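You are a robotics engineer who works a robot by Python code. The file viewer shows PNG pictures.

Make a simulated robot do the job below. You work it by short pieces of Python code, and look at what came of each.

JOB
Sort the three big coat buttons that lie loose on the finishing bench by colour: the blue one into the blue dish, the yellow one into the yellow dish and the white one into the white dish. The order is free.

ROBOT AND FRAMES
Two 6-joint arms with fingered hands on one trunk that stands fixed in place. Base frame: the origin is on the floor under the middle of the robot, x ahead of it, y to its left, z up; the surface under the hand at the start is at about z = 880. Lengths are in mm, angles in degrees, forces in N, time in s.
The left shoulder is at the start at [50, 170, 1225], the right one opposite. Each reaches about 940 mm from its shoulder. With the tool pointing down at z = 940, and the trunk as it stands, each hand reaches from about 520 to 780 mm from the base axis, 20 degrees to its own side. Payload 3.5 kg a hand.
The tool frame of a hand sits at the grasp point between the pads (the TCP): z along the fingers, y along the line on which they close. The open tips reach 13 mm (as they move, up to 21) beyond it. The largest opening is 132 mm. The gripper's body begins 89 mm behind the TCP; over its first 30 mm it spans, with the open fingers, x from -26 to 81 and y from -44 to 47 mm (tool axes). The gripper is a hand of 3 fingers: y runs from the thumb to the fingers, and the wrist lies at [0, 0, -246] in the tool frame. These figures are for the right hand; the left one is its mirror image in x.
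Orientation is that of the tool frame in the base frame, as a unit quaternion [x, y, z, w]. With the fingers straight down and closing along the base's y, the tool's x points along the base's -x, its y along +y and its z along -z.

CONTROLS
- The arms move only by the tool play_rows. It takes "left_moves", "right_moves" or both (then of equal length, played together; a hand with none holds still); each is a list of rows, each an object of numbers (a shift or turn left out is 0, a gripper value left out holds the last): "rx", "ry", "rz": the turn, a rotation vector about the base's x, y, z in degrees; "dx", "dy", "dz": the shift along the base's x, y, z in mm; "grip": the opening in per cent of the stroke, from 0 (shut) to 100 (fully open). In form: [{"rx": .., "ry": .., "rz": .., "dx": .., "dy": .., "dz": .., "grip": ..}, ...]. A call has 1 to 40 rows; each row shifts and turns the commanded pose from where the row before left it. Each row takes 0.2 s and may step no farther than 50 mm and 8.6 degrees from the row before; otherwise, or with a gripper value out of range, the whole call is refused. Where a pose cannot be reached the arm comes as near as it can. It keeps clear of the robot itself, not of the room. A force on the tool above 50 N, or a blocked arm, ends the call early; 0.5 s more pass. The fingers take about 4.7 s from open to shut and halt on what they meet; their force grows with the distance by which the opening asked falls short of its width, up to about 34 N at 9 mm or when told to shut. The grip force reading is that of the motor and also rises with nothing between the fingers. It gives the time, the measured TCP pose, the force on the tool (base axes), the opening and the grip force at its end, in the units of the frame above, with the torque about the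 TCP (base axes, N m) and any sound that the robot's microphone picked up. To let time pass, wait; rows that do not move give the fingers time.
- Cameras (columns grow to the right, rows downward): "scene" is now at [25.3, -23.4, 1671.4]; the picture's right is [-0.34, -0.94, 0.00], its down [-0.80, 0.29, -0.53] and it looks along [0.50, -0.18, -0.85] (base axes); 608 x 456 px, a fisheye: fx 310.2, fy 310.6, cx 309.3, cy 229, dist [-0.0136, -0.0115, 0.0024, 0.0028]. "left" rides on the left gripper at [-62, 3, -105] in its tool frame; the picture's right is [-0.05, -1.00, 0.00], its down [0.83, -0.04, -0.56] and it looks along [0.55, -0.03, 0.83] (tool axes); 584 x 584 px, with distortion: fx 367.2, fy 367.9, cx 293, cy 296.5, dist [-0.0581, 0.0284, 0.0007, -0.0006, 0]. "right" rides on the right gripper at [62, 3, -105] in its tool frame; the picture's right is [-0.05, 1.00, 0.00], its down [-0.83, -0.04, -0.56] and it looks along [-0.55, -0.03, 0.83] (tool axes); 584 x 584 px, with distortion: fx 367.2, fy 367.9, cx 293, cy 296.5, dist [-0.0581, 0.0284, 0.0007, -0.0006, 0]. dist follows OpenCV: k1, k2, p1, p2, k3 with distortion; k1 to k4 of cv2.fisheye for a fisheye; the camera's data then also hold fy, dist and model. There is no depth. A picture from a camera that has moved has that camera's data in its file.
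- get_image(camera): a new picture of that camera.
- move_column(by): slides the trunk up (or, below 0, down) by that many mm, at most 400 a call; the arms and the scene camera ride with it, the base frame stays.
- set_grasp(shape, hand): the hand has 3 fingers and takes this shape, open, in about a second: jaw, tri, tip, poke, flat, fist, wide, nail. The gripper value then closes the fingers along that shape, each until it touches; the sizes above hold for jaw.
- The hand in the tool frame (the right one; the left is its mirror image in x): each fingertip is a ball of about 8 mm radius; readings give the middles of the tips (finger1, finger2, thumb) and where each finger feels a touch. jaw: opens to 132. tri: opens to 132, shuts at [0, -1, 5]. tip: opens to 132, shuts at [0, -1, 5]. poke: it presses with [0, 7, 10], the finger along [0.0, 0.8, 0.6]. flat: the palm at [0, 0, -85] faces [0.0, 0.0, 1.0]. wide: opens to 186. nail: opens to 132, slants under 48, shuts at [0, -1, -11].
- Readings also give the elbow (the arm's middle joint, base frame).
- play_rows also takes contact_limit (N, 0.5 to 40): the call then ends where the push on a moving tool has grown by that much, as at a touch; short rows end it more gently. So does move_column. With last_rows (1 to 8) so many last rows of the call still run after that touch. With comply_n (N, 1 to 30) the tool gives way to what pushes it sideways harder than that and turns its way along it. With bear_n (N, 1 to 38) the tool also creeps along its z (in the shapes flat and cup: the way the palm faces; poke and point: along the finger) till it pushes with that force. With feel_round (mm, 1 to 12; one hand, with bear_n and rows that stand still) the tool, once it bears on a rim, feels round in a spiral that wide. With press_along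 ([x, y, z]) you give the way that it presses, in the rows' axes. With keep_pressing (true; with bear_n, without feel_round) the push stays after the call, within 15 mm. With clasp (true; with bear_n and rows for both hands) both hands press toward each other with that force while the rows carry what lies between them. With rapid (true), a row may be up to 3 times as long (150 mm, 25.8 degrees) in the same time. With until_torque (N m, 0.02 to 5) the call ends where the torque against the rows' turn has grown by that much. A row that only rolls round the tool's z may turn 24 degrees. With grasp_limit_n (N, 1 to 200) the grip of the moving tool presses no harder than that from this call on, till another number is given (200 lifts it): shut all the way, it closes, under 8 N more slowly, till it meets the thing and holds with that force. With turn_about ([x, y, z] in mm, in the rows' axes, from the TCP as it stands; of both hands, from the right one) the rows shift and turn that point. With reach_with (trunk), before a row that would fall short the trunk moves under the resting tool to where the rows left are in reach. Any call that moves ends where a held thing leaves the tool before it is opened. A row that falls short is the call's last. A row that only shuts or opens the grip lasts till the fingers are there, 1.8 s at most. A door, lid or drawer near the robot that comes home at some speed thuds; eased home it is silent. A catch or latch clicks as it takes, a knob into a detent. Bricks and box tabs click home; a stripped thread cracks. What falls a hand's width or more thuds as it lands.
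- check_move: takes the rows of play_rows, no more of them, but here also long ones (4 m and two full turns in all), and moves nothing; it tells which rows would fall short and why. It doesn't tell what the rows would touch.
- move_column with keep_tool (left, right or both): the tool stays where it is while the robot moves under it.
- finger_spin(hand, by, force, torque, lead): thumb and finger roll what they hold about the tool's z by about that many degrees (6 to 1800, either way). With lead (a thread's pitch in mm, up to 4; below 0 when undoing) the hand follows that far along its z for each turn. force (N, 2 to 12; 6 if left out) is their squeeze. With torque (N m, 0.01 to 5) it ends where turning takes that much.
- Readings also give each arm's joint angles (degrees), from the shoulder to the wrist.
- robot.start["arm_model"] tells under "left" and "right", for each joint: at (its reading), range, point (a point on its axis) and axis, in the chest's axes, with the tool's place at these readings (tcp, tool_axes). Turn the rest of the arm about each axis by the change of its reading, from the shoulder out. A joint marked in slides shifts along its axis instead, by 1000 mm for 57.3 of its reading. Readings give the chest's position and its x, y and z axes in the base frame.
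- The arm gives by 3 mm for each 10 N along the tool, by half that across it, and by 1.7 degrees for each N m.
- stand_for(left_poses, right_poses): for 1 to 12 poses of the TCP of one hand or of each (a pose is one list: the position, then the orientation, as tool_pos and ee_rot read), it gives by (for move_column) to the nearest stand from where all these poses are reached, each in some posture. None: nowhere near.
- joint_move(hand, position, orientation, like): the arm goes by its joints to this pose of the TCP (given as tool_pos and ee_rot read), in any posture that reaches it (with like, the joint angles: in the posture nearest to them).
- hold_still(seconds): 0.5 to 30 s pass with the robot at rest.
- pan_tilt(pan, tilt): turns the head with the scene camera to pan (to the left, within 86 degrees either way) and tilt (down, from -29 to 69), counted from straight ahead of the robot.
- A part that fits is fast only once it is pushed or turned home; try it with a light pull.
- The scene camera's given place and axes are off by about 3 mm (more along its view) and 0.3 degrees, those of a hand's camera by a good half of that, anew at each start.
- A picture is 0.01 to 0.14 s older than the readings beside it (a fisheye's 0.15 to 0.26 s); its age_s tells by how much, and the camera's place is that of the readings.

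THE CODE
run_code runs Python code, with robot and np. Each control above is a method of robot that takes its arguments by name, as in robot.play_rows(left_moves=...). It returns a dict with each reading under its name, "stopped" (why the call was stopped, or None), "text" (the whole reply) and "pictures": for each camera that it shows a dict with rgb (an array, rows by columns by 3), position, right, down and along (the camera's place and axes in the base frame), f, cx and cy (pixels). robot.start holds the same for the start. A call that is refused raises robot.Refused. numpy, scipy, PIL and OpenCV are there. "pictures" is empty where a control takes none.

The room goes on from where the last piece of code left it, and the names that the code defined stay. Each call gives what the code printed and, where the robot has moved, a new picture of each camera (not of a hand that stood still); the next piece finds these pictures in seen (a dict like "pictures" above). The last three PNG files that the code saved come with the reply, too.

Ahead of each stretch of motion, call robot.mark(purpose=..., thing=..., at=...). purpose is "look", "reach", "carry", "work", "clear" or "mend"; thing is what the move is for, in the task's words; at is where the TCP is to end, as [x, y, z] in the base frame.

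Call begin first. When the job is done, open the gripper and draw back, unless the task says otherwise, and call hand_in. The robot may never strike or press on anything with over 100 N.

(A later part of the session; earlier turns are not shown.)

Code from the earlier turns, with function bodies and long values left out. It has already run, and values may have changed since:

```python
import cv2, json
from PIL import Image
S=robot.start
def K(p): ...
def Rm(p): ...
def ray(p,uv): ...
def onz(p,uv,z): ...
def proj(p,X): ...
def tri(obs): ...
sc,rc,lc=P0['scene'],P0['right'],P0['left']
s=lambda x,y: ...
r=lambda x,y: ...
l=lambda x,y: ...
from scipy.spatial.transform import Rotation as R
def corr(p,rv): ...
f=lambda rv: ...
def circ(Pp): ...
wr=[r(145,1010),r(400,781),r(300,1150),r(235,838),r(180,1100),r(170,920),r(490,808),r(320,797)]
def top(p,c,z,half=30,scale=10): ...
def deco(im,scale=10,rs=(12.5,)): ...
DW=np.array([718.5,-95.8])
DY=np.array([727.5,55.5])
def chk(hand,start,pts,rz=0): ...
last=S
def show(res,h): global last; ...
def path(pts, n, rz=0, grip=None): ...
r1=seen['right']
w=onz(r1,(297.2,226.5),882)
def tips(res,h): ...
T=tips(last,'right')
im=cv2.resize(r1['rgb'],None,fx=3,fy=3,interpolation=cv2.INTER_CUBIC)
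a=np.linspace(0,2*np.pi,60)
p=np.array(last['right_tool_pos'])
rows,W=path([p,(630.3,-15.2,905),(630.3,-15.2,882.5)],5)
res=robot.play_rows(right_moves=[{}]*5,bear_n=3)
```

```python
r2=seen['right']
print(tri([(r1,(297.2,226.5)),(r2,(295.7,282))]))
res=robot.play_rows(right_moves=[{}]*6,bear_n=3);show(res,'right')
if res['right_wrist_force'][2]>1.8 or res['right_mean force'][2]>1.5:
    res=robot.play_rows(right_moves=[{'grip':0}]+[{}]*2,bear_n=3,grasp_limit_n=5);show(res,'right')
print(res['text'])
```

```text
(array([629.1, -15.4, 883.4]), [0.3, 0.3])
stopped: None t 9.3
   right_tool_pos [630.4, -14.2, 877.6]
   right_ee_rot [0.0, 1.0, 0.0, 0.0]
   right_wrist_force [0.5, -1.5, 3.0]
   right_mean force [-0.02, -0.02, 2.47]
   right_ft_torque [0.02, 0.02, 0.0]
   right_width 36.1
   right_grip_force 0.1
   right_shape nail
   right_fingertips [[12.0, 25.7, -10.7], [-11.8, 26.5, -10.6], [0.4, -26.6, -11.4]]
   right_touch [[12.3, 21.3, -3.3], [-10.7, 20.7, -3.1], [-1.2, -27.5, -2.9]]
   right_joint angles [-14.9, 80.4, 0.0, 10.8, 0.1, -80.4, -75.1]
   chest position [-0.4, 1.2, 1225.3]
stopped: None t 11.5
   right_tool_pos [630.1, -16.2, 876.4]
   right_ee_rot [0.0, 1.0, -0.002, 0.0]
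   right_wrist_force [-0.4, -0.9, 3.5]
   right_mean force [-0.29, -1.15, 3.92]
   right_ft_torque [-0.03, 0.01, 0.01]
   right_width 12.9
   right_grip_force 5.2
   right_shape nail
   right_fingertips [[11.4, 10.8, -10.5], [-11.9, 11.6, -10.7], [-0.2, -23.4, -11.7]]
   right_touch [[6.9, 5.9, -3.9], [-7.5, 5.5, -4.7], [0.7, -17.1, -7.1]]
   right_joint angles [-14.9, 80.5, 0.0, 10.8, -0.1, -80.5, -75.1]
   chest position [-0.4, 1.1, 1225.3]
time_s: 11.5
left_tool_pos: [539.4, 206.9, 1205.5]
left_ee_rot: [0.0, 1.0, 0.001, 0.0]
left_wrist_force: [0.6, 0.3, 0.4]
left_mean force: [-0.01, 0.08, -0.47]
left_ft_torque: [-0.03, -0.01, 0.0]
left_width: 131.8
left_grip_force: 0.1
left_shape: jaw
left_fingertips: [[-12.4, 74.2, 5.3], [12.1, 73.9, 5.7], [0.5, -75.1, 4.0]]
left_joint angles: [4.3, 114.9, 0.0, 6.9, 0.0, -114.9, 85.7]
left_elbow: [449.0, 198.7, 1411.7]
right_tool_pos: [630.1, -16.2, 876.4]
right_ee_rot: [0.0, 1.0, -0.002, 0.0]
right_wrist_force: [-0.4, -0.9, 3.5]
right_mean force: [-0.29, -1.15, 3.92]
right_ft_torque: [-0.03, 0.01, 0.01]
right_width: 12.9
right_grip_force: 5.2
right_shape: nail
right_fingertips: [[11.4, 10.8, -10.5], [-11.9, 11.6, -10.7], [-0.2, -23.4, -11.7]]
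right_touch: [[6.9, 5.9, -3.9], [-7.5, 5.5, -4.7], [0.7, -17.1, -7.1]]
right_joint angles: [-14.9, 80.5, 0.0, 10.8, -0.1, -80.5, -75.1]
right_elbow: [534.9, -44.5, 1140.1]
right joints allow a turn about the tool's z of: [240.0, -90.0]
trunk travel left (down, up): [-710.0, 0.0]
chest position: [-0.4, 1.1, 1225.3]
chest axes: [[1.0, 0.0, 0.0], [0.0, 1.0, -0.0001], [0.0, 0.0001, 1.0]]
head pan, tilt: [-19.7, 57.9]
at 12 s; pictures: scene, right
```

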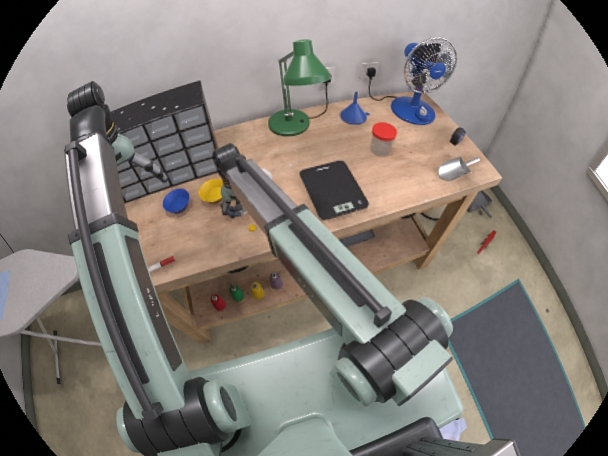

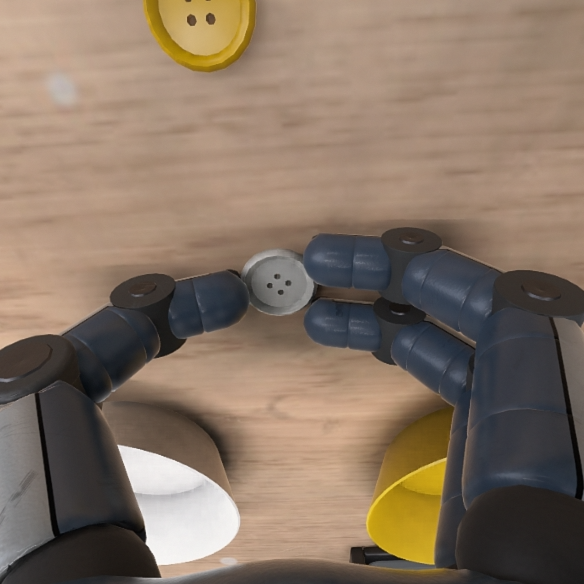

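```python
robot.mark(purpose='carry',thing='white button',at=[718,-88,886])
res=robot.play_rows(right_moves=[{'dz':8}]*6);show(res,'right')
```

```text
stopped: None t 13.2
   right_tool_pos [628.7, -15.6, 924.8]
   right_ee_rot [0.0, 1.0, -0.001, 0.0]
   right_wrist_force [0.4, 0.2, 0.7]
   right_ft_torque [0.01, -0.02, 0.04]
   right_width 12.7
   right_grip_force 5.1
   right_shape nail
   right_fingertips [[11.4, 10.8, -10.5], [-12.5, 10.4, -11.0], [-0.1, -23.0, -11.9]]
   right_touch [[7.3, 5.6, -2.4], [-6.8, 5.9, -2.5], [2.3, -16.8, -4.9]]
   right_joint angles [-14.9, 85.0, 0.0, 10.4, 0.0, -85.0, -75.1]
   chest position [-0.2, 1.2, 1225.3]
at 13 s; pictures: scene, right
```

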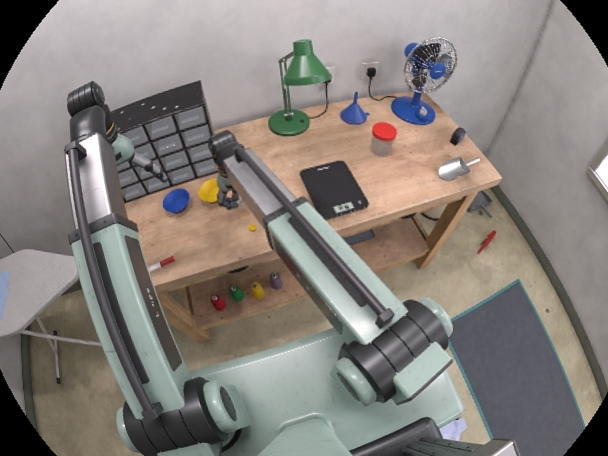

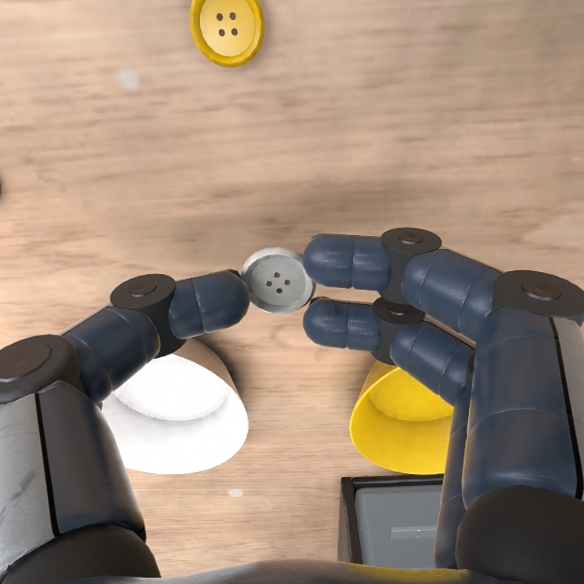

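```python
r3=seen['right']
def tool_on_x(p,res,h,uv,x):
    M=R.from_quat(res[h+'_ee_rot']).as_matrix();o=M.T@(p['position']-np.array(res[h+'_tool_pos']));d=M.T@ray(p,uv)
    return (o+d*(x-o[0])/d[0]).round(1)
print('thumb knuckle',tool_on_x(r3,last,'right',(143,289),11),'disc outer',tool_on_x(r3,last,'right',(111,297),10))
print('thumb 2nd',tool_on_x(r3,last,'right',(25,358),12))
print('finger knuckle',tool_on_x(r3,last,'right',(411,239),21.5),tool_on_x(r3,last,'right',(441,243),21))
print('finger 2nd',tool_on_x(r3,last,'right',(541,290),23))
f1=dict(right_ee_rot=[0,1,-.001,0],right_tool_pos=[630.1,-17.1,924.8])
print('open36: thumb',tool_on_x(r1,f1,'right',(127,287),11),'finger',tool_on_x(r1,f1,'right',(465,240),21.5))
A=lambda x,y:((x+250-1)/3,(y+500-1)/3)
w1=[A(230,549),A(350,590),A(450,660),A(503,770),A(460,860),A(380,903),A(270,920),A(115,892)]
y1=[A(1000,577),A(900,640),A(830,712),A(808,780),A(850,865),A(930,905),A(1040,920),A(1180,893)]
for z in (905,907,909,911): print(z,circ(onz(r1,w1,z)),circ(onz(rc,wr,z)),circ(onz(r1,y1,z)))
fl=[A(92,670),A(150,722),A(230,753),A(310,759),A(390,740),A(435,690)]
flr=[r(180,990),r(215,1038),r(280,1054),r(360,1030),r(420,970),r(435,860),r(390,820)]
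for z in (880,882,884,886): print('floor',z,circ(onz(r1,fl,z)),circ(onz(rc,flr,z)))
print('cab',onz(r1,(345,477),879.5))
```

```text
thumb knuckle [ 11.  -41.1 -21.3] disc outer [ 10.  -49.7 -23. ]
thumb 2nd [ 12.  -57.3 -48.7]
finger knuckle [ 21.5  30.5 -20.3] [ 21.   37.5 -22.2]
finger 2nd [ 23.   47.6 -47.9]
open36: thumb [ 11.  -45.6 -18.7] finger [ 21.5  44.8 -20.6]
905 (array([724.5, -95.7]), np.float64(102.3), 0.2) (array([721. , -93.6]), np.float64(99.7), 0.43) (array([733.2,  60.5]), np.float64(101.1), 0.43)
907 (array([721.9, -94.4]), np.float64(100.7), 0.2) (array([720. , -94.6]), np.float64(99.1), 0.42) (array([730.6,  59.3]), np.float64(99.5), 0.43)
909 (array([719.4, -93.1]), np.float64(99.0), 0.2) (array([719. , -95.6]), np.float64(98.5), 0.42) (array([727.9,  58.1]), np.float64(97.9), 0.42)
911 (array([716.9, -91.7]), np.float64(97.4), 0.19) (array([717.9, -96.6]), np.float64(97.9), 0.42) (array([725.2,  56.9]), np.float64(96.3), 0.41)
floor 880 (array([721.4, -93.9]), np.float64(72.2), 0.28) (array([720.9, -94.1]), np.float64(69.7), 0.34)
floor 882 (array([719.3, -92.8]), np.float64(71.2), 0.28) (array([719.9, -95. ]), np.float64(69.3), 0.34)
floor 884 (array([717.3, -91.8]), np.float64(70.3), 0.27) (array([719. , -95.9]), np.float64(68.9), 0.34)
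floor 886 (array([715.2, -90.7]), np.float64(69.3), 0.27) (array([718.1, -96.8]), np.float64(68.5), 0.34)
cab [829.64979612  11.50589381 879.5       ]
at 13 s; pictures: none, as the robot has not moved
```

```python
DW=np.array([720.5,-93.7]);DY=np.array([729,58.5]);DB=np.array([734.5,189.5])
robot.mark(purpose='carry',thing='white button',at=[720.5,-94,899])
p=np.array(last['right_tool_pos'])
rows,W=path([p,p+(15,-13,15),(720.5,-94,945),(720.5,-94,940),(720.5,-94,899)],12)
print(W.round(0))
res=robot.play_rows(right_moves=rows);show(res,'right')
```

```text
[[629. -16. 925.]
 [630. -17. 926.]
 [636. -21. 929.]
 [644. -29. 932.]
 [656. -39. 935.]
 [670. -51. 938.]
 [684. -63. 939.]
 [699. -76. 938.]
 [712. -87. 933.]
 [719. -93. 921.]
 [720. -94. 909.]
 [720. -94. 902.]
 [720. -94. 899.]]
stopped: None t 15.9
   right_tool_pos [722.7, -93.8, 899.8]
   right_ee_rot [0.0, 1.0, -0.001, 0.0]
   right_wrist_force [-0.2, 0.4, 2.0]
   right_ft_torque [-0.11, -0.02, -0.01]
   right_width 12.6
   right_grip_force 5.2
   right_shape nail
   right_fingertips [[11.4, 10.8, -10.5], [-12.5, 10.4, -11.0], [-0.1, -23.0, -11.9]]
   right_touch [[6.7, 6.1, -3.0], [-6.0, 4.6, -3.1], [2.3, -17.7, -3.9]]
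   right_joint angles [-6.5, 83.4, 0.0, 15.0, 0.0, -83.5, -83.5]
   chest position [-0.1, 1.1, 1225.4]
at 16 s; pictures: scene, right
```

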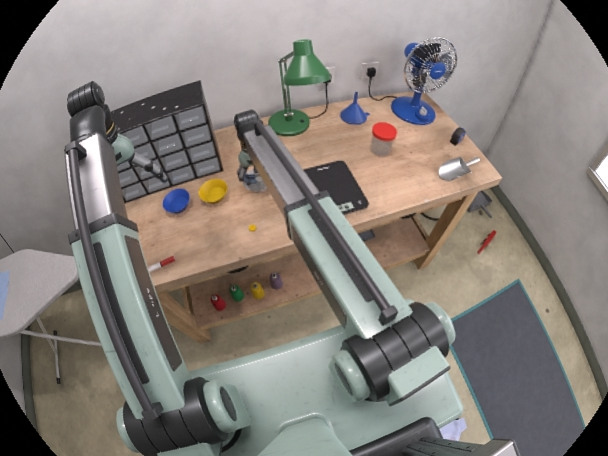

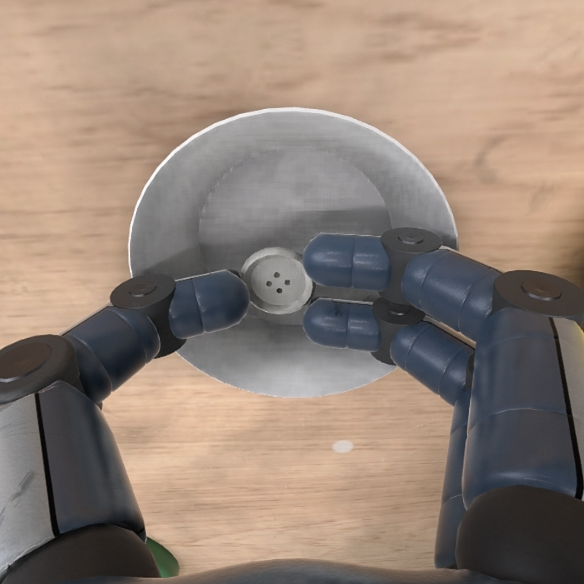

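```python
r4=seen['right']
print(circ(onz(r4,[(129,250),(160,165),(225,119),(290,107),(370,124),(430,175),(457,240),(300,397),(220,380),(365,385)],908)),r4['position'])
robot.mark(purpose='clear',thing='white button',at=[721,-94,899])
res=robot.play_rows(right_moves=[{'grip':19.5},{}]);show(res,'right')
```

```text
(array([720.8, -95. ]), np.float64(101.4), 0.53) [ 659.8  -92.  1005.3]
stopped: None t 18.0
   right_tool_pos [722.3, -94.1, 900.2]
   right_ee_rot [0.0, 1.0, 0.001, 0.001]
   right_wrist_force [0.1, 0.2, 4.2]
   right_mean force [0.07, -0.24, 5.16]
   right_ft_torque [0.12, -0.01, 0.01]
   right_width 25.9
   right_grip_force 3.5
   right_shape nail
   right_fingertips [[11.6, 19.7, -12.3], [-12.3, 22.2, -11.0], [-0.5, -18.1, -13.2]]
   right_touch [[13.6, 43.6, -9.6], [-12.5, 42.6, -10.0], [-1.0, -46.0, -11.3]]
   right_joint angles [-6.4, 83.5, 0.0, 14.9, 0.3, -83.4, -83.6]
   chest position [-0.4, 1.1, 1225.3]
at 18 s; pictures: scene, right
```

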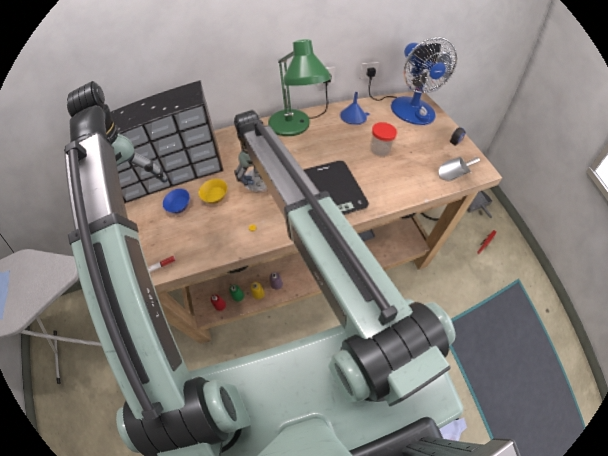

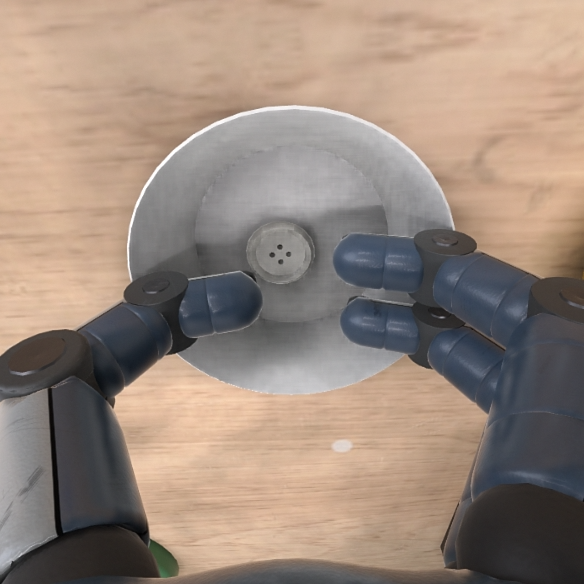

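```python
robot.mark(purpose='clear',thing='white button',at=[590,-370,1070])
p=np.array(last['right_tool_pos'])
rows,W=path([p,p+(0,0,70),p+(0,0,150),(590,-370,1070)],19)
for row,w_ in zip(rows,W[:-1]):
    if w_[2]>925: row['grip']=100
print(W.round(0)[:7])
res=robot.play_rows(right_moves=rows);show(res,'right')
chk('left',res['left_tool_pos'],[(557,-35,935),(557,-35,875),(557,-35,945),(*DY,945),(*DY,900),(*DY,945),(601,-150,935),(601,-150,875),(*DB,945),(*DB,900)],rz=-90)
```

```text
[[ 722.  -94.  900.]
 [ 722.  -94.  903.]
 [ 722.  -94.  911.]
 [ 722.  -94.  924.]
 [ 721.  -96.  942.]
 [ 719. -101.  963.]
 [ 714. -112.  985.]]
stopped: stopped in row 4 (right hand): the held thing left the tool; the commanded pose is now the measured one t 19.2
   right_tool_pos [721.8, -93.2, 932.0]
   right_ee_rot [0.0, 1.0, 0.0, 0.0]
   right_wrist_force [-0.8, 0.2, -0.6]
   right_ft_torque [0.0, -0.02, -0.02]
   right_width 25.4
   right_grip_force 0.0
   right_shape nail
   right_fingertips [[11.8, 21.3, -11.3], [-11.9, 21.4, -11.0], [-0.3, -20.4, -11.7]]
   right_joint angles [-6.4, 86.1, 0.0, 14.7, 0.0, -86.1, -83.6]
   chest position [-0.1, 1.1, 1225.3]
left hand would fall short: row 7, 8, 9 (row 7: the arm would meet the other arm; short by 143.0 mm and 0.0 degrees; another posture of the arm reaches the last pose; with reach_with the robot looks for a place from which the rows are in reach)
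left fingertips at the last pose, as now bent (base frame): [[808.0, 178.0, 895.0], [808.0, 202.0, 895.0], [659.0, 190.0, 896.0]]
at 19 s; pictures: scene, right
```

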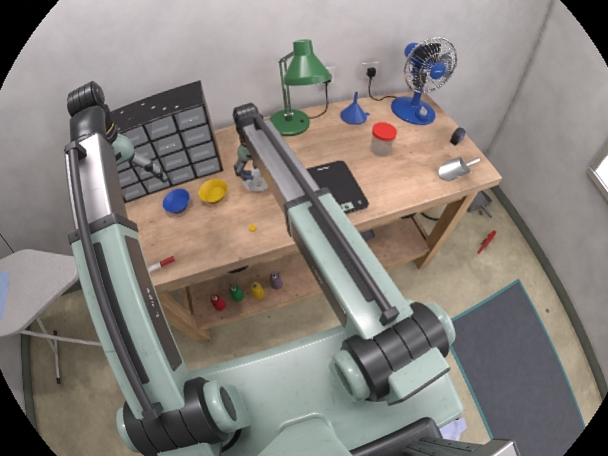

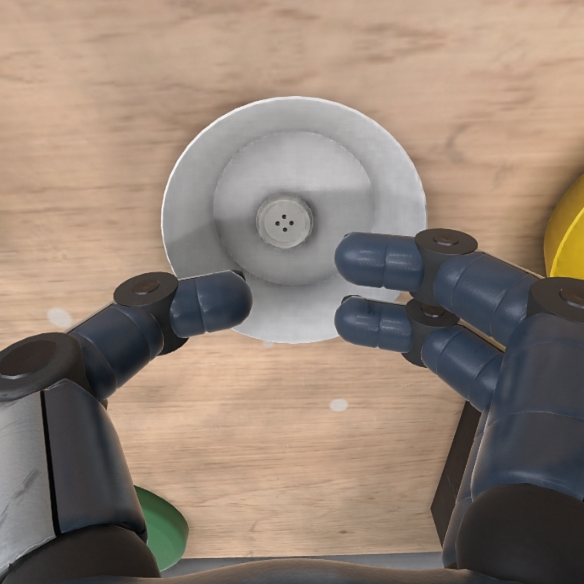

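```python
r5=seen['right']
print(circ(onz(r5,[(161,215),(190,142),(240,106),(295,96),(360,112),(405,152),(427,215),(290,343)],909.5)))
robot.mark(purpose='clear',thing='white button',at=[590,-370,1070])
p=np.array(last['right_tool_pos'])
rows,W=path([p,p+(-10,-20,80),(590,-370,1070)],17,grip=100)
res=robot.play_rows(right_moves=rows);show(res,'right')
chk('left',res['left_tool_pos'],[(557,-35,935),(557,-35,875),(557,-35,945),(*DY,945),(*DY,900),(*DY,945),(601,-150,935),(601,-150,875),(*DB,945),(*DB,900)],rz=-90)
```

```text
(array([719.2, -95. ]), np.float64(100.4), 0.07)
stopped: None t 23.0
   right_tool_pos [588.9, -372.0, 1069.9]
   right_ee_rot [0.0, 1.0, 0.001, 0.0]
   right_wrist_force [-0.5, 0.4, -0.4]
   right_ft_torque [0.01, 0.0, 0.02]
   right_width 131.8
   right_grip_force 0.0
   right_shape nail
   right_fingertips [[12.0, 74.6, 4.8], [-11.0, 73.8, 4.7], [0.4, -74.2, 4.2]]
   right_joint angles [20.5, 99.1, 0.0, 9.4, 0.0, -99.1, -110.5]
   chest position [-0.2, 0.6, 1225.3]
every row is in reach
left fingertips at the last pose, as now bent (base frame): [[808.0, 178.0, 895.0], [808.0, 202.0, 895.0], [659.0, 190.0, 896.0]]
at 23 s; pictures: scene, right
```

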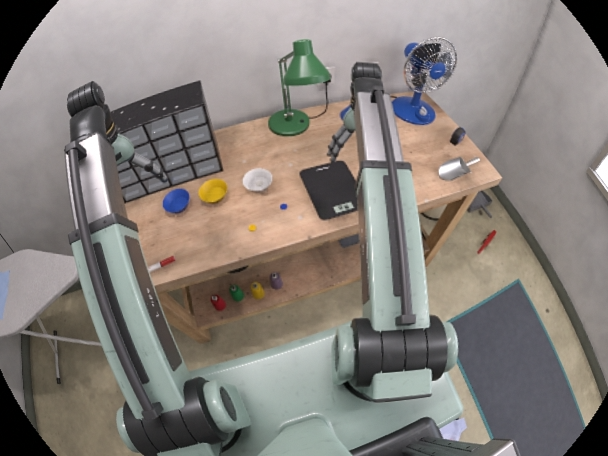

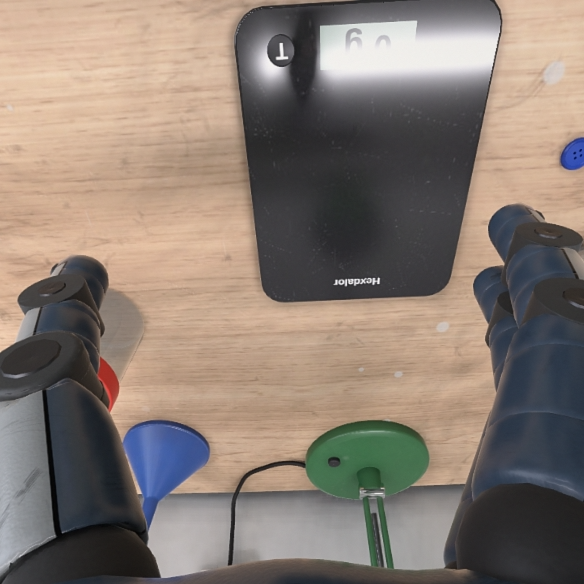

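```python
robot.mark(purpose='reach',thing='yellow button',at=[557,-34,877])
res=robot.set_grasp(shape='nail',hand='left')
p=np.array(res['left_tool_pos'])
rows,W=path([p,(557,-34,1060),(557,-34,915)],20,rz=-90,grip=27)
res=robot.play_rows(left_moves=rows);show(res,'left')
```

```text
stopped: None t 29.1
   left_tool_pos [557.4, -33.8, 914.3]
   left_ee_rot [0.706, 0.708, 0.0, -0.001]
   left_wrist_force [0.8, -0.5, 0.9]
   left_ft_torque [0.01, -0.01, -0.02]
   left_width 35.7
   left_grip_force 0.2
   left_shape nail
   left_fingertips [[-11.8, 25.4, -11.0], [12.2, 25.1, -10.6], [0.5, -27.2, -12.4]]
   left_joint angles [-21.9, 83.4, 0.0, 7.5, 0.0, -83.6, 21.9]
   chest position [-0.2, 0.3, 1225.3]
at 29 s; pictures: scene, left
```

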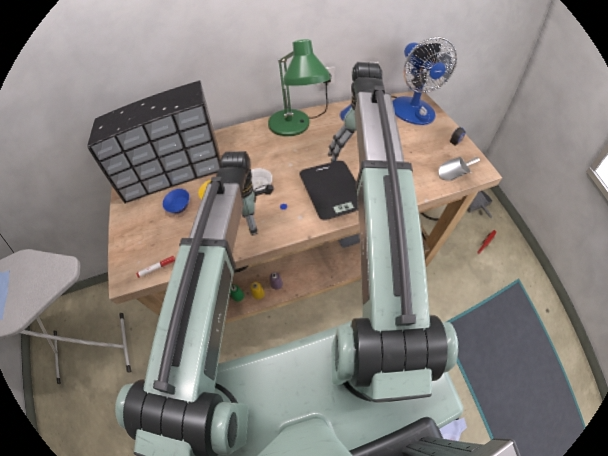

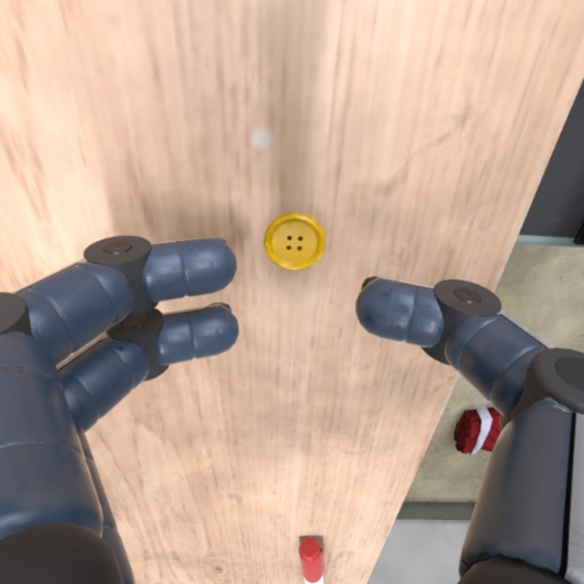

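```python
l1=seen['left']
y=onz(l1,(294.5,243),882.3);print(y,l1['position'],onz(l1,(261,138),880))
T=tips(last,'left');print(T)
im=cv2.resize(l1['rgb'],None,fx=3,fy=3,interpolation=cv2.INTER_CUBIC)
for X in T:
    u=proj(l1,X)[0];rad=8*367/((X-l1['position'])@l1['along'])
    cv2.circle(im,(int(u[0]*3+1),int(u[1]*3+1)),int(rad*3),(255,0,0),1)
Image.fromarray(im[550:1200,350:1500]).save('a.png')
Image.fromarray(deco(top(l1,y,882.3,25))).save('t.png')
```

```text
[556.24697254 -31.89197465 882.3       ] [ 560.5  -97.  1019.4] [570.39128787 -71.38392048 880.        ]
[[582.8488222  -45.54359954 925.24738867]
 [582.48038884 -21.54400356 924.88180736]
 [530.21628577 -33.39448835 926.73910129]]
at 29 s; pictures: a.png, t.png
```

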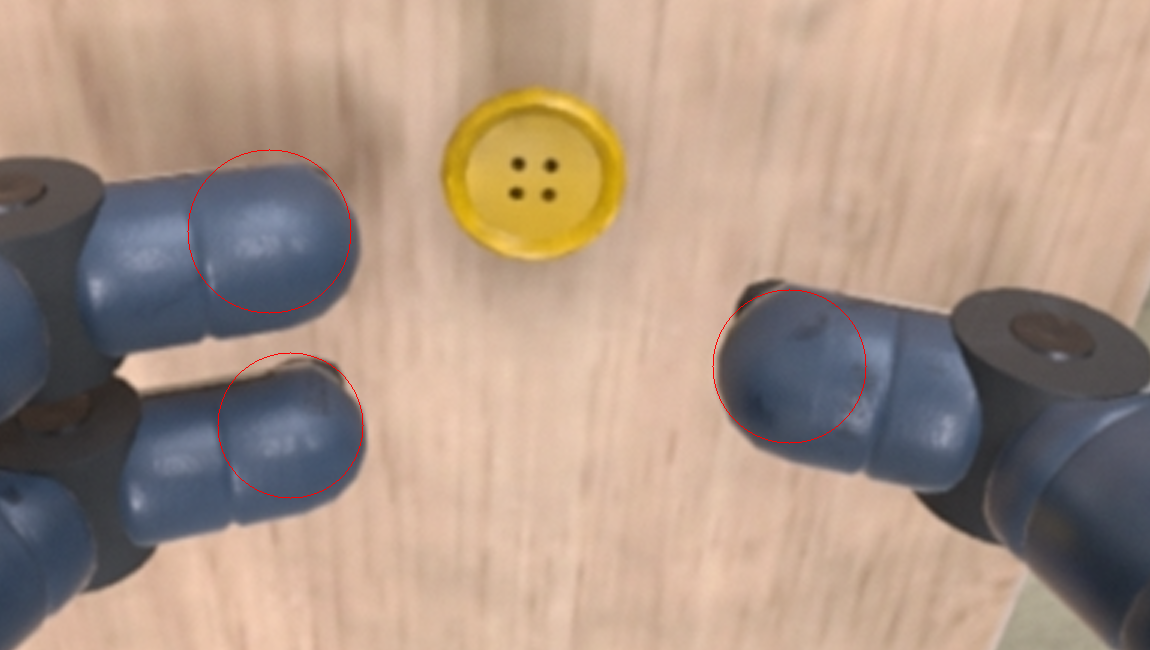

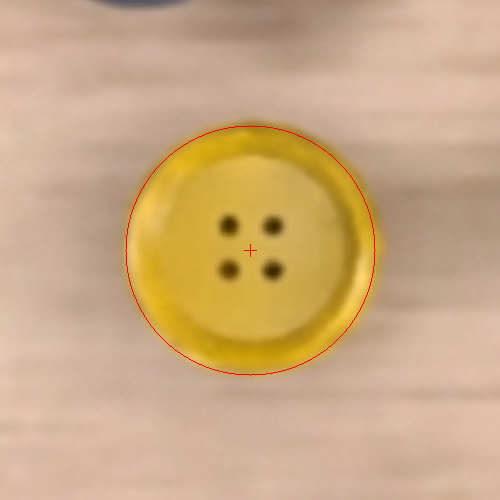

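```python
def pinch(h,xy,thing):
    robot.mark(purpose='reach',thing=thing,at=[xy[0],xy[1],877])
    p=np.array(last[h+'_tool_pos']);k=h+'_moves'
    rows,W=path([p,(*xy,900),(*xy,881)],5)
    res=robot.play_rows(**{k:rows});show(res,h)
    for n in (6,4):
        res=robot.play_rows(**{k:[{}]*n},bear_n=3);show(res,h)
        if res.get(h+'_touch') and res[h+'_wrist_force'][2]>1.5: break
    else: return
    if res[h+'_tool_pos'][2]<879.5:
        res=robot.play_rows(**{k:[{'grip':0}]+[{}]*2},bear_n=3,grasp_limit_n=5);show(res,h)
pinch('left',(557.2,-33.4),'yellow button')
```

```text
stopped: None t 30.4
   left_tool_pos [555.8, -33.2, 882.1]
   left_ee_rot [0.706, 0.708, 0.0, -0.001]
   left_wrist_force [0.6, 0.7, 0.1]
   left_ft_torque [-0.02, 0.03, -0.01]
   left_width 35.7
   left_grip_force 0.0
   left_shape nail
   left_fingertips [[-11.8, 25.4, -11.0], [12.2, 25.1, -10.6], [0.5, -27.2, -12.4]]
   left_joint angles [-21.9, 80.1, 0.0, 7.7, 0.0, -80.2, 22.0]
   chest position [-0.2, 0.3, 1225.3]
stopped: None t 31.8
   left_tool_pos [556.0, -33.5, 877.7]
   left_ee_rot [0.706, 0.708, 0.0, -0.001]
   left_wrist_force [-1.0, -0.1, 1.8]
   left_mean force [0.14, 0.13, 0.12]
   left_ft_torque [0.01, 0.0, 0.0]
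   left_width 35.7
   left_grip_force 0.1
   left_shape nail
   left_fingertips [[-11.8, 25.4, -11.0], [12.2, 25.1, -10.6], [0.5, -27.2, -12.4]]
   left_touch [[-12.9, 21.2, -3.3], [9.9, 20.9, -2.6], [0.9, -27.4, -2.8]]
   left_joint angles [-21.9, 79.5, 0.0, 7.7, 0.0, -79.7, 22.0]
   chest position [-0.2, 0.3, 1225.3]
stopped: None t 33.6
   left_tool_pos [556.7, -33.5, 877.0]
   left_ee_rot [0.706, 0.709, 0.0, -0.001]
   left_wrist_force [0.3, 0.0, 3.2]
   left_mean force [0.45, 0.28, 2.55]
   left_ft_torque [0.03, -0.02, -0.02]
   left_width 17.7
   left_grip_force 5.0
   left_shape nail
   left_fingertips [[-12.0, 15.3, -11.5], [11.7, 14.5, -11.1], [-0.1, -18.9, -12.9]]
   left_touch [[-8.0, 11.4, -3.9], [8.0, 12.1, -3.9], [0.5, -12.9, -7.8]]
   left_joint angles [-21.9, 79.5, 0.0, 7.8, -0.1, -79.6, 22.0]
   chest position [-0.3, 0.4, 1225.3]
at 34 s; pictures: scene, left
```

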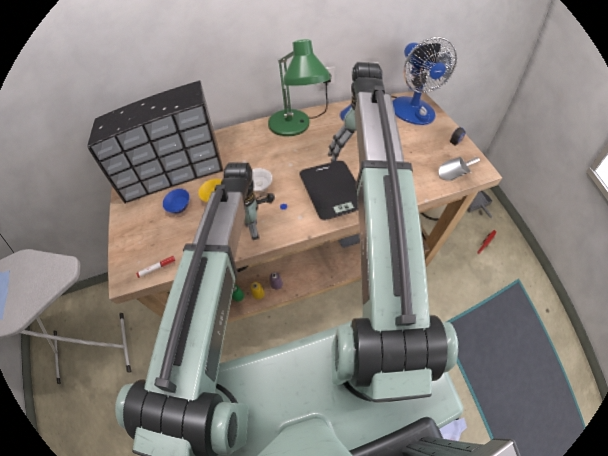

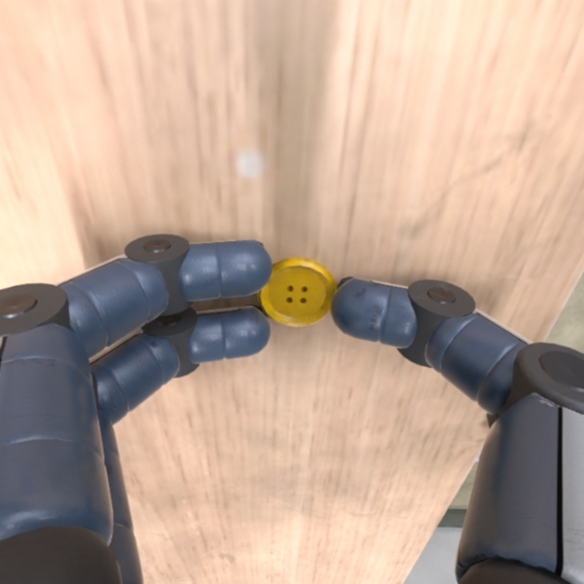

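```python
def carry(h,goal,thing,n):
    k=h+'_moves'
    robot.mark(purpose='carry',thing=thing,at=list(goal))
    res=robot.play_rows(**{k:[{'dz':8}]*5});show(res,h)
    if res['stopped'] or res[h+'_width']<9 or len(res.get(h+'_touch') or [])<3: return
    p=np.array(res[h+'_tool_pos']);g=np.array(goal,float)
    rows,W=path([p,p+(0,0,25)+(g-p)*(.12,.12,0),(g[0],g[1],950),(g[0],g[1],945),g],n)
    print(W.round(0).tolist())
    res=robot.play_rows(**{k:rows});show(res,h)
carry('left',(729,57,904),'yellow button',15)
```

```text
stopped: None t 35.1
   left_tool_pos [555.5, -33.5, 915.6]
   left_ee_rot [0.706, 0.708, 0.0, -0.001]
   left_wrist_force [0.6, 0.0, 0.8]
   left_ft_torque [-0.01, -0.01, 0.03]
   left_width 16.8
   left_grip_force 5.2
   left_shape nail
   left_fingertips [[-12.0, 15.3, -11.5], [11.7, 14.5, -11.1], [0.4, -18.1, -12.2]]
   left_touch [[-7.3, 9.5, -3.5], [7.5, 9.6, -4.3], [0.9, -12.5, -5.6]]
   left_joint angles [-21.9, 83.5, 0.0, 7.4, 0.0, -83.7, 21.9]
   chest position [-0.2, 0.3, 1225.3]
[[556.0, -34.0, 916.0], [557.0, -33.0, 917.0], [563.0, -30.0, 921.0], [572.0, -25.0, 925.0], [586.0, -18.0, 929.0], [602.0, -9.0, 933.0], [621.0, 1.0, 937.0], [641.0, 11.0, 939.0], [662.0, 22.0, 941.0], [682.0, 32.0, 941.0], [701.0, 42.0, 940.0], [717.0, 51.0, 935.0], [727.0, 56.0, 925.0], [729.0, 57.0, 914.0], [729.0, 57.0, 906.0], [729.0, 57.0, 904.0]]
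stopped: None t 38.5
   left_tool_pos [730.6, 58.5, 904.9]
   left_ee_rot [0.707, 0.707, 0.0, 0.001]
   left_wrist_force [-0.1, 1.0, -0.8]
   left_ft_torque [-0.04, 0.0, -0.02]
   left_width 16.8
   left_grip_force 5.2
   left_shape nail
   left_fingertips [[-12.0, 15.3, -11.5], [11.7, 14.5, -11.1], [0.4, -18.1, -12.2]]
   left_touch [[-6.4, 10.6, -3.5], [7.4, 10.5, -3.9], [-0.1, -13.5, -5.0]]
   left_joint angles [-9.3, 83.9, 0.0, 15.6, 0.1, -83.7, 9.4]
   chest position [-0.0, 0.5, 1225.3]
at 39 s; pictures: scene, left
```

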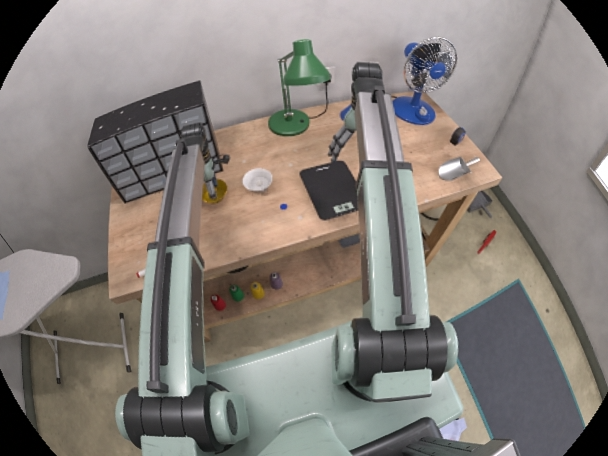

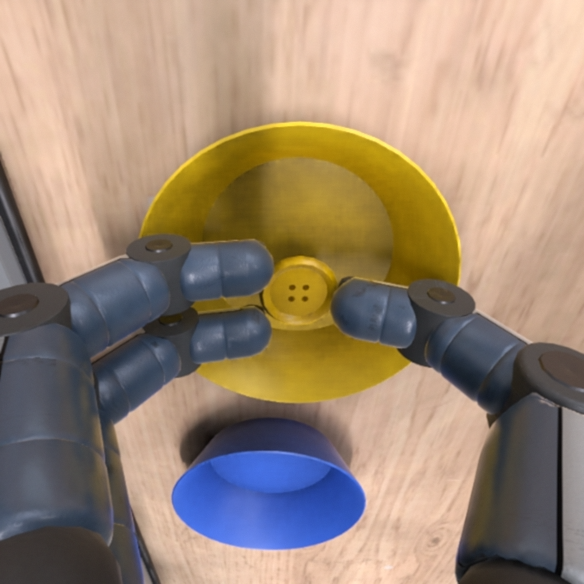

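```python
robot.mark(purpose='clear',thing='yellow button',at=[729,57,903])
res=robot.play_rows(left_moves=[{'grip':19.5,'dz':-1},{}]);show(res,'left')
l2=robot.get_image(camera='left')['pictures']['left']
l3=seen['left']
for z in (908,910,912):
    print(z,circ(onz(l3,[(172,497),(190,469),(225,454),(270,450),(320,459),(350,477),(366,502),(340,535),(275,549),(205,535)],z)),circ(onz(l3,[(140,232),(170,175),(235,134),(300,122),(375,138),(435,187),(462,260),(300,402),(220,386)],z)))
```

```text
stopped: None t 39.5
   left_tool_pos [729.7, 56.9, 903.3]
   left_ee_rot [0.707, 0.707, 0.0, 0.001]
   left_wrist_force [0.3, -0.2, 1.2]
   left_ft_torque [0.03, -0.01, 0.0]
   left_width 24.6
   left_grip_force 0.0
   left_shape nail
   left_fingertips [[-11.2, 19.8, -11.1], [12.4, 21.4, -11.1], [0.0, -21.6, -12.1]]
   left_joint angles [-9.3, 83.8, 0.0, 15.6, 0.1, -83.6, 9.4]
   chest position [-0.0, 0.5, 1225.3]
908 (array([736.2, 200.7]), np.float64(105.5), 0.45) (array([728.8,  61.2]), np.float64(105.3), 0.21)
910 (array([736.1, 196.6]), np.float64(103.4), 0.44) (array([728.9,  59.9]), np.float64(103.2), 0.21)
912 (array([736.1, 192.5]), np.float64(101.3), 0.43) (array([729. ,  58.5]), np.float64(101.1), 0.2)
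at 40 s; pictures: scene, left
```

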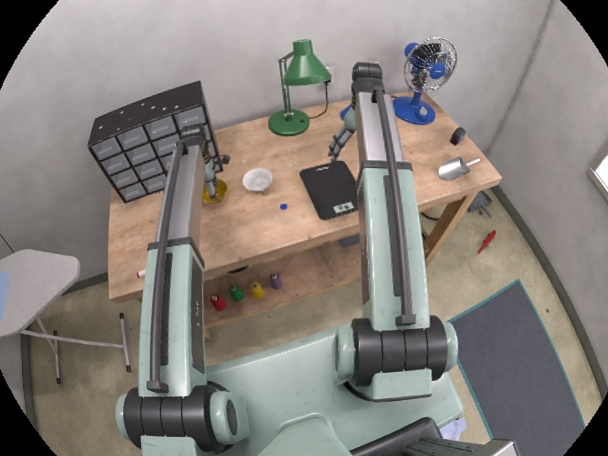

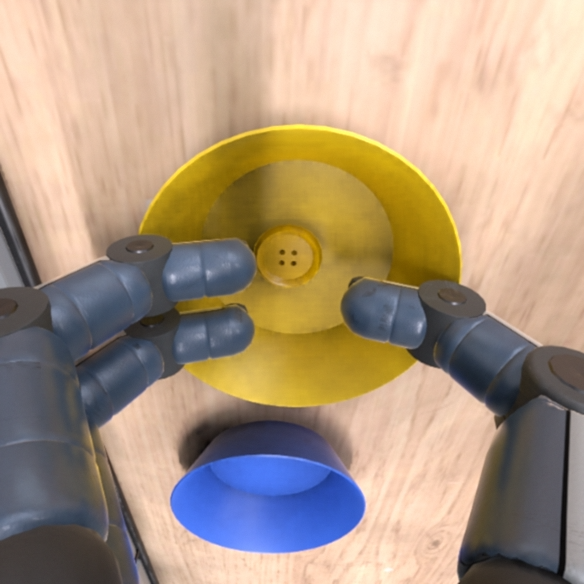

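```python
robot.mark(purpose='reach',thing='blue button',at=[602,-149,877])
p=np.array(last['left_tool_pos'])
rows,W=path([p,p+(0,0,70),p+(-20,-30,70),(602,-149,975),(602,-149,914)],17)
for row,w_ in zip(rows,W[:-1]):
    if w_[2]>925: row['grip']=27
print(W.round(0).tolist())
res=robot.play_rows(left_moves=rows);show(res,'left')
```

```text
[[730.0, 57.0, 903.0], [730.0, 57.0, 906.0], [730.0, 57.0, 913.0], [729.0, 55.0, 925.0], [725.0, 50.0, 941.0], [717.0, 37.0, 954.0], [705.0, 18.0, 961.0], [692.0, -4.0, 965.0], [677.0, -27.0, 966.0], [663.0, -50.0, 965.0], [649.0, -73.0, 962.0], [636.0, -94.0, 957.0], [624.0, -113.0, 951.0], [614.0, -129.0, 943.0], [607.0, -141.0, 934.0], [603.0, -147.0, 924.0], [602.0, -149.0, 917.0], [602.0, -149.0, 914.0]]
stopped: None t 43.8
   left_tool_pos [601.9, -149.1, 913.3]
   left_ee_rot [0.707, 0.707, 0.001, 0.001]
   left_wrist_force [0.1, -0.6, -0.2]
   left_ft_torque [-0.01, 0.02, 0.01]
   left_width 34.2
   left_grip_force 0.1
   left_shape nail
   left_fingertips [[-12.5, 25.9, -10.9], [12.1, 25.9, -10.9], [0.0, -27.1, -11.3]]
   left_joint angles [-30.0, 84.2, 0.0, 12.6, 0.0, -84.0, 30.0]
   chest position [0.3, -0.2, 1224.4]
at 44 s; pictures: scene, left
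```

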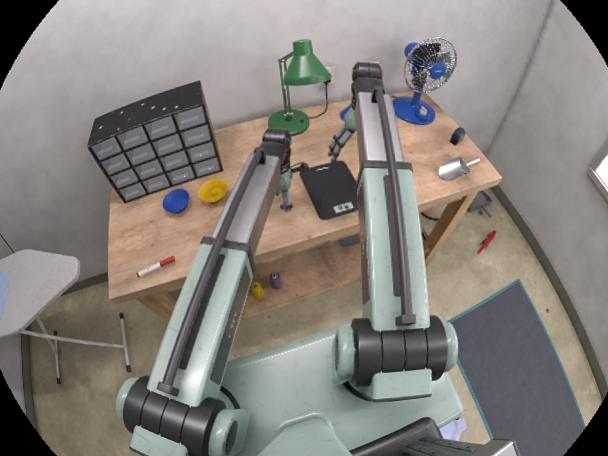

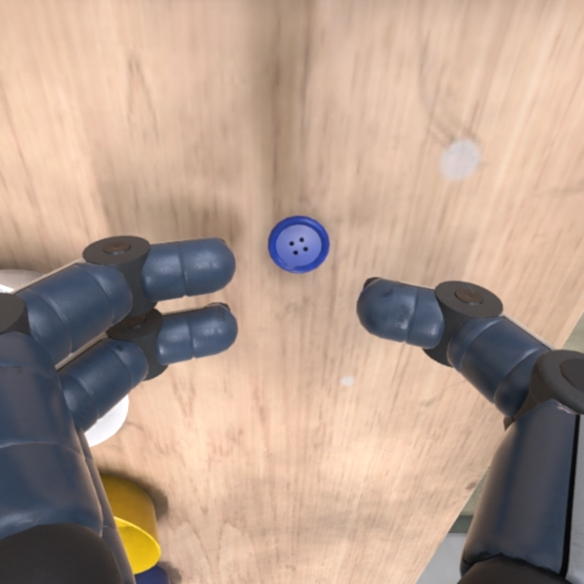

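```python
b=onz(seen['left'],(298.5,246),882.3);print(b,seen['left']['position'])
xy=(float(b[0]+0.8),float(b[1]-1.5));print(xy)
assert np.hypot(xy[0]-602,xy[1]+149)<5
pinch('left',xy,'blue button')
```

```text
[ 600.75095982 -146.18385072  882.3       ] [ 606.1 -211.8 1018.4]
(601.5509598166302, -147.68385071797798)
stopped: None t 45.4
   left_tool_pos [601.3, -146.6, 881.4]
   left_ee_rot [0.707, 0.707, 0.0, 0.001]
   left_wrist_force [0.6, -0.5, 0.5]
   left_ft_torque [0.0, -0.02, -0.02]
   left_width 34.2
   left_grip_force 0.1
   left_shape nail
   left_fingertips [[-12.5, 25.9, -10.9], [12.1, 25.9, -10.9], [0.0, -27.1, -11.3]]
   left_joint angles [-29.8, 81.4, 0.0, 12.7, 0.0, -81.2, 29.9]
   chest position [0.3, -0.2, 1224.4]
stopped: None t 46.7
   left_tool_pos [600.6, -147.3, 877.5]
   left_ee_rot [0.707, 0.707, 0.001, 0.001]
   left_wrist_force [0.2, -0.5, 1.5]
   left_mean force [0.07, 0.02, 0.26]
   left_ft_torque [0.01, 0.0, -0.01]
   left_width 34.6
   left_grip_force 0.0
   left_shape nail
   left_fingertips [[-11.6, 24.7, -11.4], [12.1, 25.9, -10.9], [0.0, -27.1, -11.3]]
   left_touch [[-9.8, 21.4, -3.2], [12.0, 20.1, -3.3], [0.0, -26.5, -2.8]]
   left_joint angles [-29.8, 81.0, 0.0, 12.8, 0.0, -80.7, 29.9]
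   chest position [0.2, -0.3, 1224.4]
stopped: None t 47.7
   left_tool_pos [600.2, -147.2, 877.8]
   left_ee_rot [0.707, 0.707, 0.001, 0.001]
   left_wrist_force [-1.0, -0.4, 4.3]
   left_mean force [0.03, -0.99, 4.0]
   left_ft_torque [0.02, -0.01, -0.01]
   left_width 35.6
   left_grip_force 0.0
   left_shape nail
   left_fingertips [[-11.8, 26.1, -11.0], [12.1, 25.9, -10.9], [0.0, -27.1, -11.3]]
   left_touch [[-10.8, 22.0, -2.4], [12.6, 21.8, -3.1], [-0.1, -27.3, -3.3]]
   left_joint angles [-29.9, 81.0, 0.0, 12.7, 0.0, -80.7, 29.9]
   chest position [-0.1, -0.2, 1224.4]
stopped: None t 49.9
   left_tool_pos [601.1, -146.5, 877.4]
   left_ee_rot [0.707, 0.707, 0.0, 0.001]
   left_wrist_force [-1.2, -0.1, 4.2]
   left_mean force [-1.4, -0.19, 4.09]
   left_ft_torque [-0.01, 0.01, 0.02]
   left_width 12.2
   left_grip_force 5.2
   left_shape nail
   left_fingertips [[-11.8, 11.1, -10.9], [11.8, 11.4, -11.4], [-0.5, -22.1, -12.7]]
   left_touch [[-6.4, 5.6, -2.6], [7.4, 6.5, -2.5], [0.3, -18.1, -6.6]]
   left_joint angles [-29.8, 81.0, 0.0, 12.7, 0.1, -80.8, 29.8]
   chest position [-0.1, -0.2, 1224.4]
at 50 s; pictures: scene, left
```

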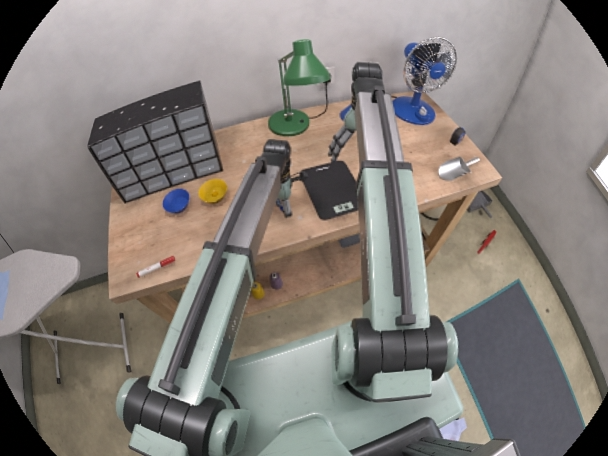

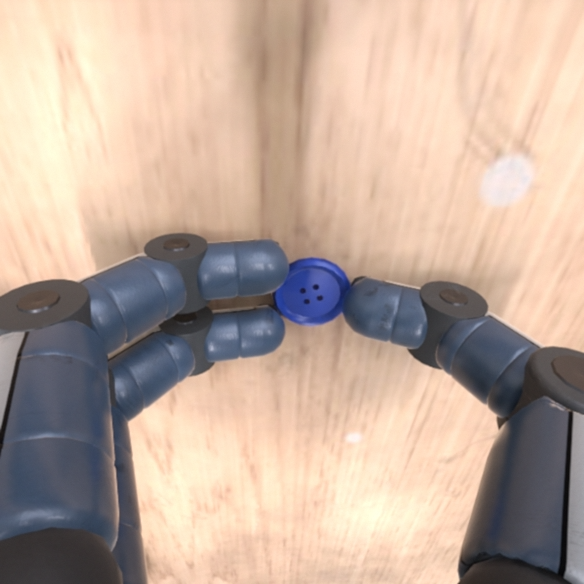

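```python
carry('left',(735.5,190,904),'blue button',21)
```

```text
stopped: None t 51.4
   left_tool_pos [602.4, -146.1, 916.4]
   left_ee_rot [0.707, 0.707, 0.001, 0.001]
   left_wrist_force [0.2, 0.0, 0.5]
   left_ft_torque [-0.01, 0.0, -0.01]
   left_width 11.3
   left_grip_force 5.2
   left_shape nail
   left_fingertips [[-12.1, 9.8, -11.0], [11.7, 10.6, -11.3], [0.6, -22.2, -11.2]]
   left_touch [[-7.0, 5.3, -3.1], [7.6, 4.6, -2.8], [1.3, -16.5, -3.3]]
   left_joint angles [-29.8, 84.4, 0.0, 12.5, 0.0, -84.2, 29.9]
   chest position [0.3, -0.2, 1224.4]
[[602.0, -146.0, 916.0], [603.0, -144.0, 917.0], [605.0, -139.0, 920.0], [609.0, -129.0, 923.0], [614.0, -116.0, 926.0], [621.0, -100.0, 928.0], [628.0, -80.0, 931.0], [637.0, -59.0, 934.0], [647.0, -35.0, 936.0], [657.0, -9.0, 938.0], [667.0, 17.0, 939.0], [678.0, 44.0, 941.0], [688.0, 70.0, 941.0], [698.0, 96.0, 942.0], [708.0, 120.0, 941.0], [716.0, 142.0, 940.0], [724.0, 161.0, 937.0], [730.0, 177.0, 932.0], [734.0, 187.0, 923.0], [735.0, 190.0, 913.0], [735.0, 190.0, 906.0], [736.0, 190.0, 904.0]]
stopped: None t 55.9
   left_tool_pos [734.6, 190.6, 903.2]
   left_ee_rot [0.707, 0.707, 0.0, 0.001]
   left_wrist_force [0.0, 0.2, 0.8]
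   left_ft_torque [-0.03, 0.0, -0.01]
   left_width 11.4
   left_grip_force 4.9
   left_shape nail
   left_fingertips [[-11.9, 10.2, -10.1], [12.6, 11.5, -10.9], [-0.7, -22.0, -11.7]]
   left_touch [[-6.7, 4.4, -2.8], [6.7, 4.9, -2.9], [1.4, -17.6, -3.5]]
   left_joint angles [1.7, 83.8, 0.0, 15.4, 0.1, -83.7, -1.7]
   chest position [0.5, 0.3, 1224.4]
at 56 s; pictures: scene, left
```

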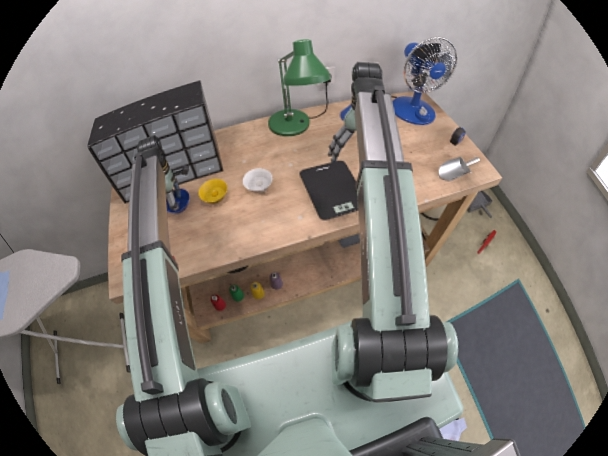

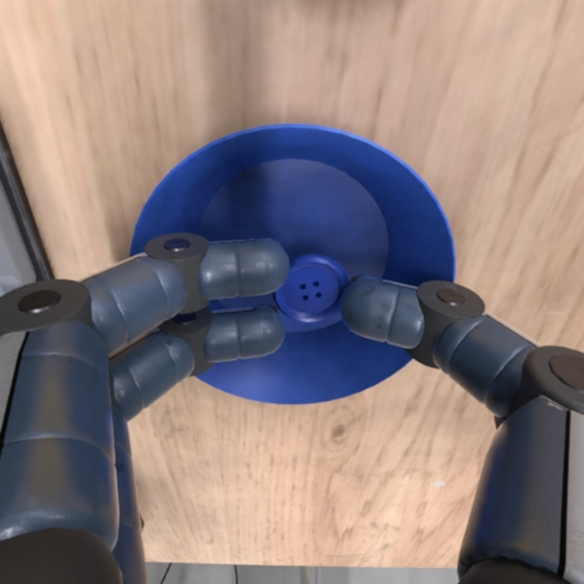

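```python
robot.mark(purpose='clear',thing='blue button',at=[735,190,904])
res=robot.play_rows(left_moves=[{'grip':19.5},{}]);show(res,'left')
```

```text
stopped: None t 57.3
   left_tool_pos [734.6, 190.3, 903.2]
   left_ee_rot [0.707, 0.707, 0.0, 0.001]
   left_wrist_force [-0.1, -0.3, 1.2]
   left_mean force [0.21, -0.07, -0.13]
   left_ft_torque [-0.01, -0.02, -0.06]
   left_width 25.3
   left_grip_force 0.0
   left_shape nail
   left_fingertips [[-12.0, 21.4, -10.0], [11.7, 20.9, -9.8], [-0.7, -22.0, -11.7]]
   left_joint angles [1.7, 83.8, 0.0, 15.4, 0.1, -83.7, -1.6]
   chest position [0.5, 0.2, 1224.4]
at 57 s; pictures: scene, left
```

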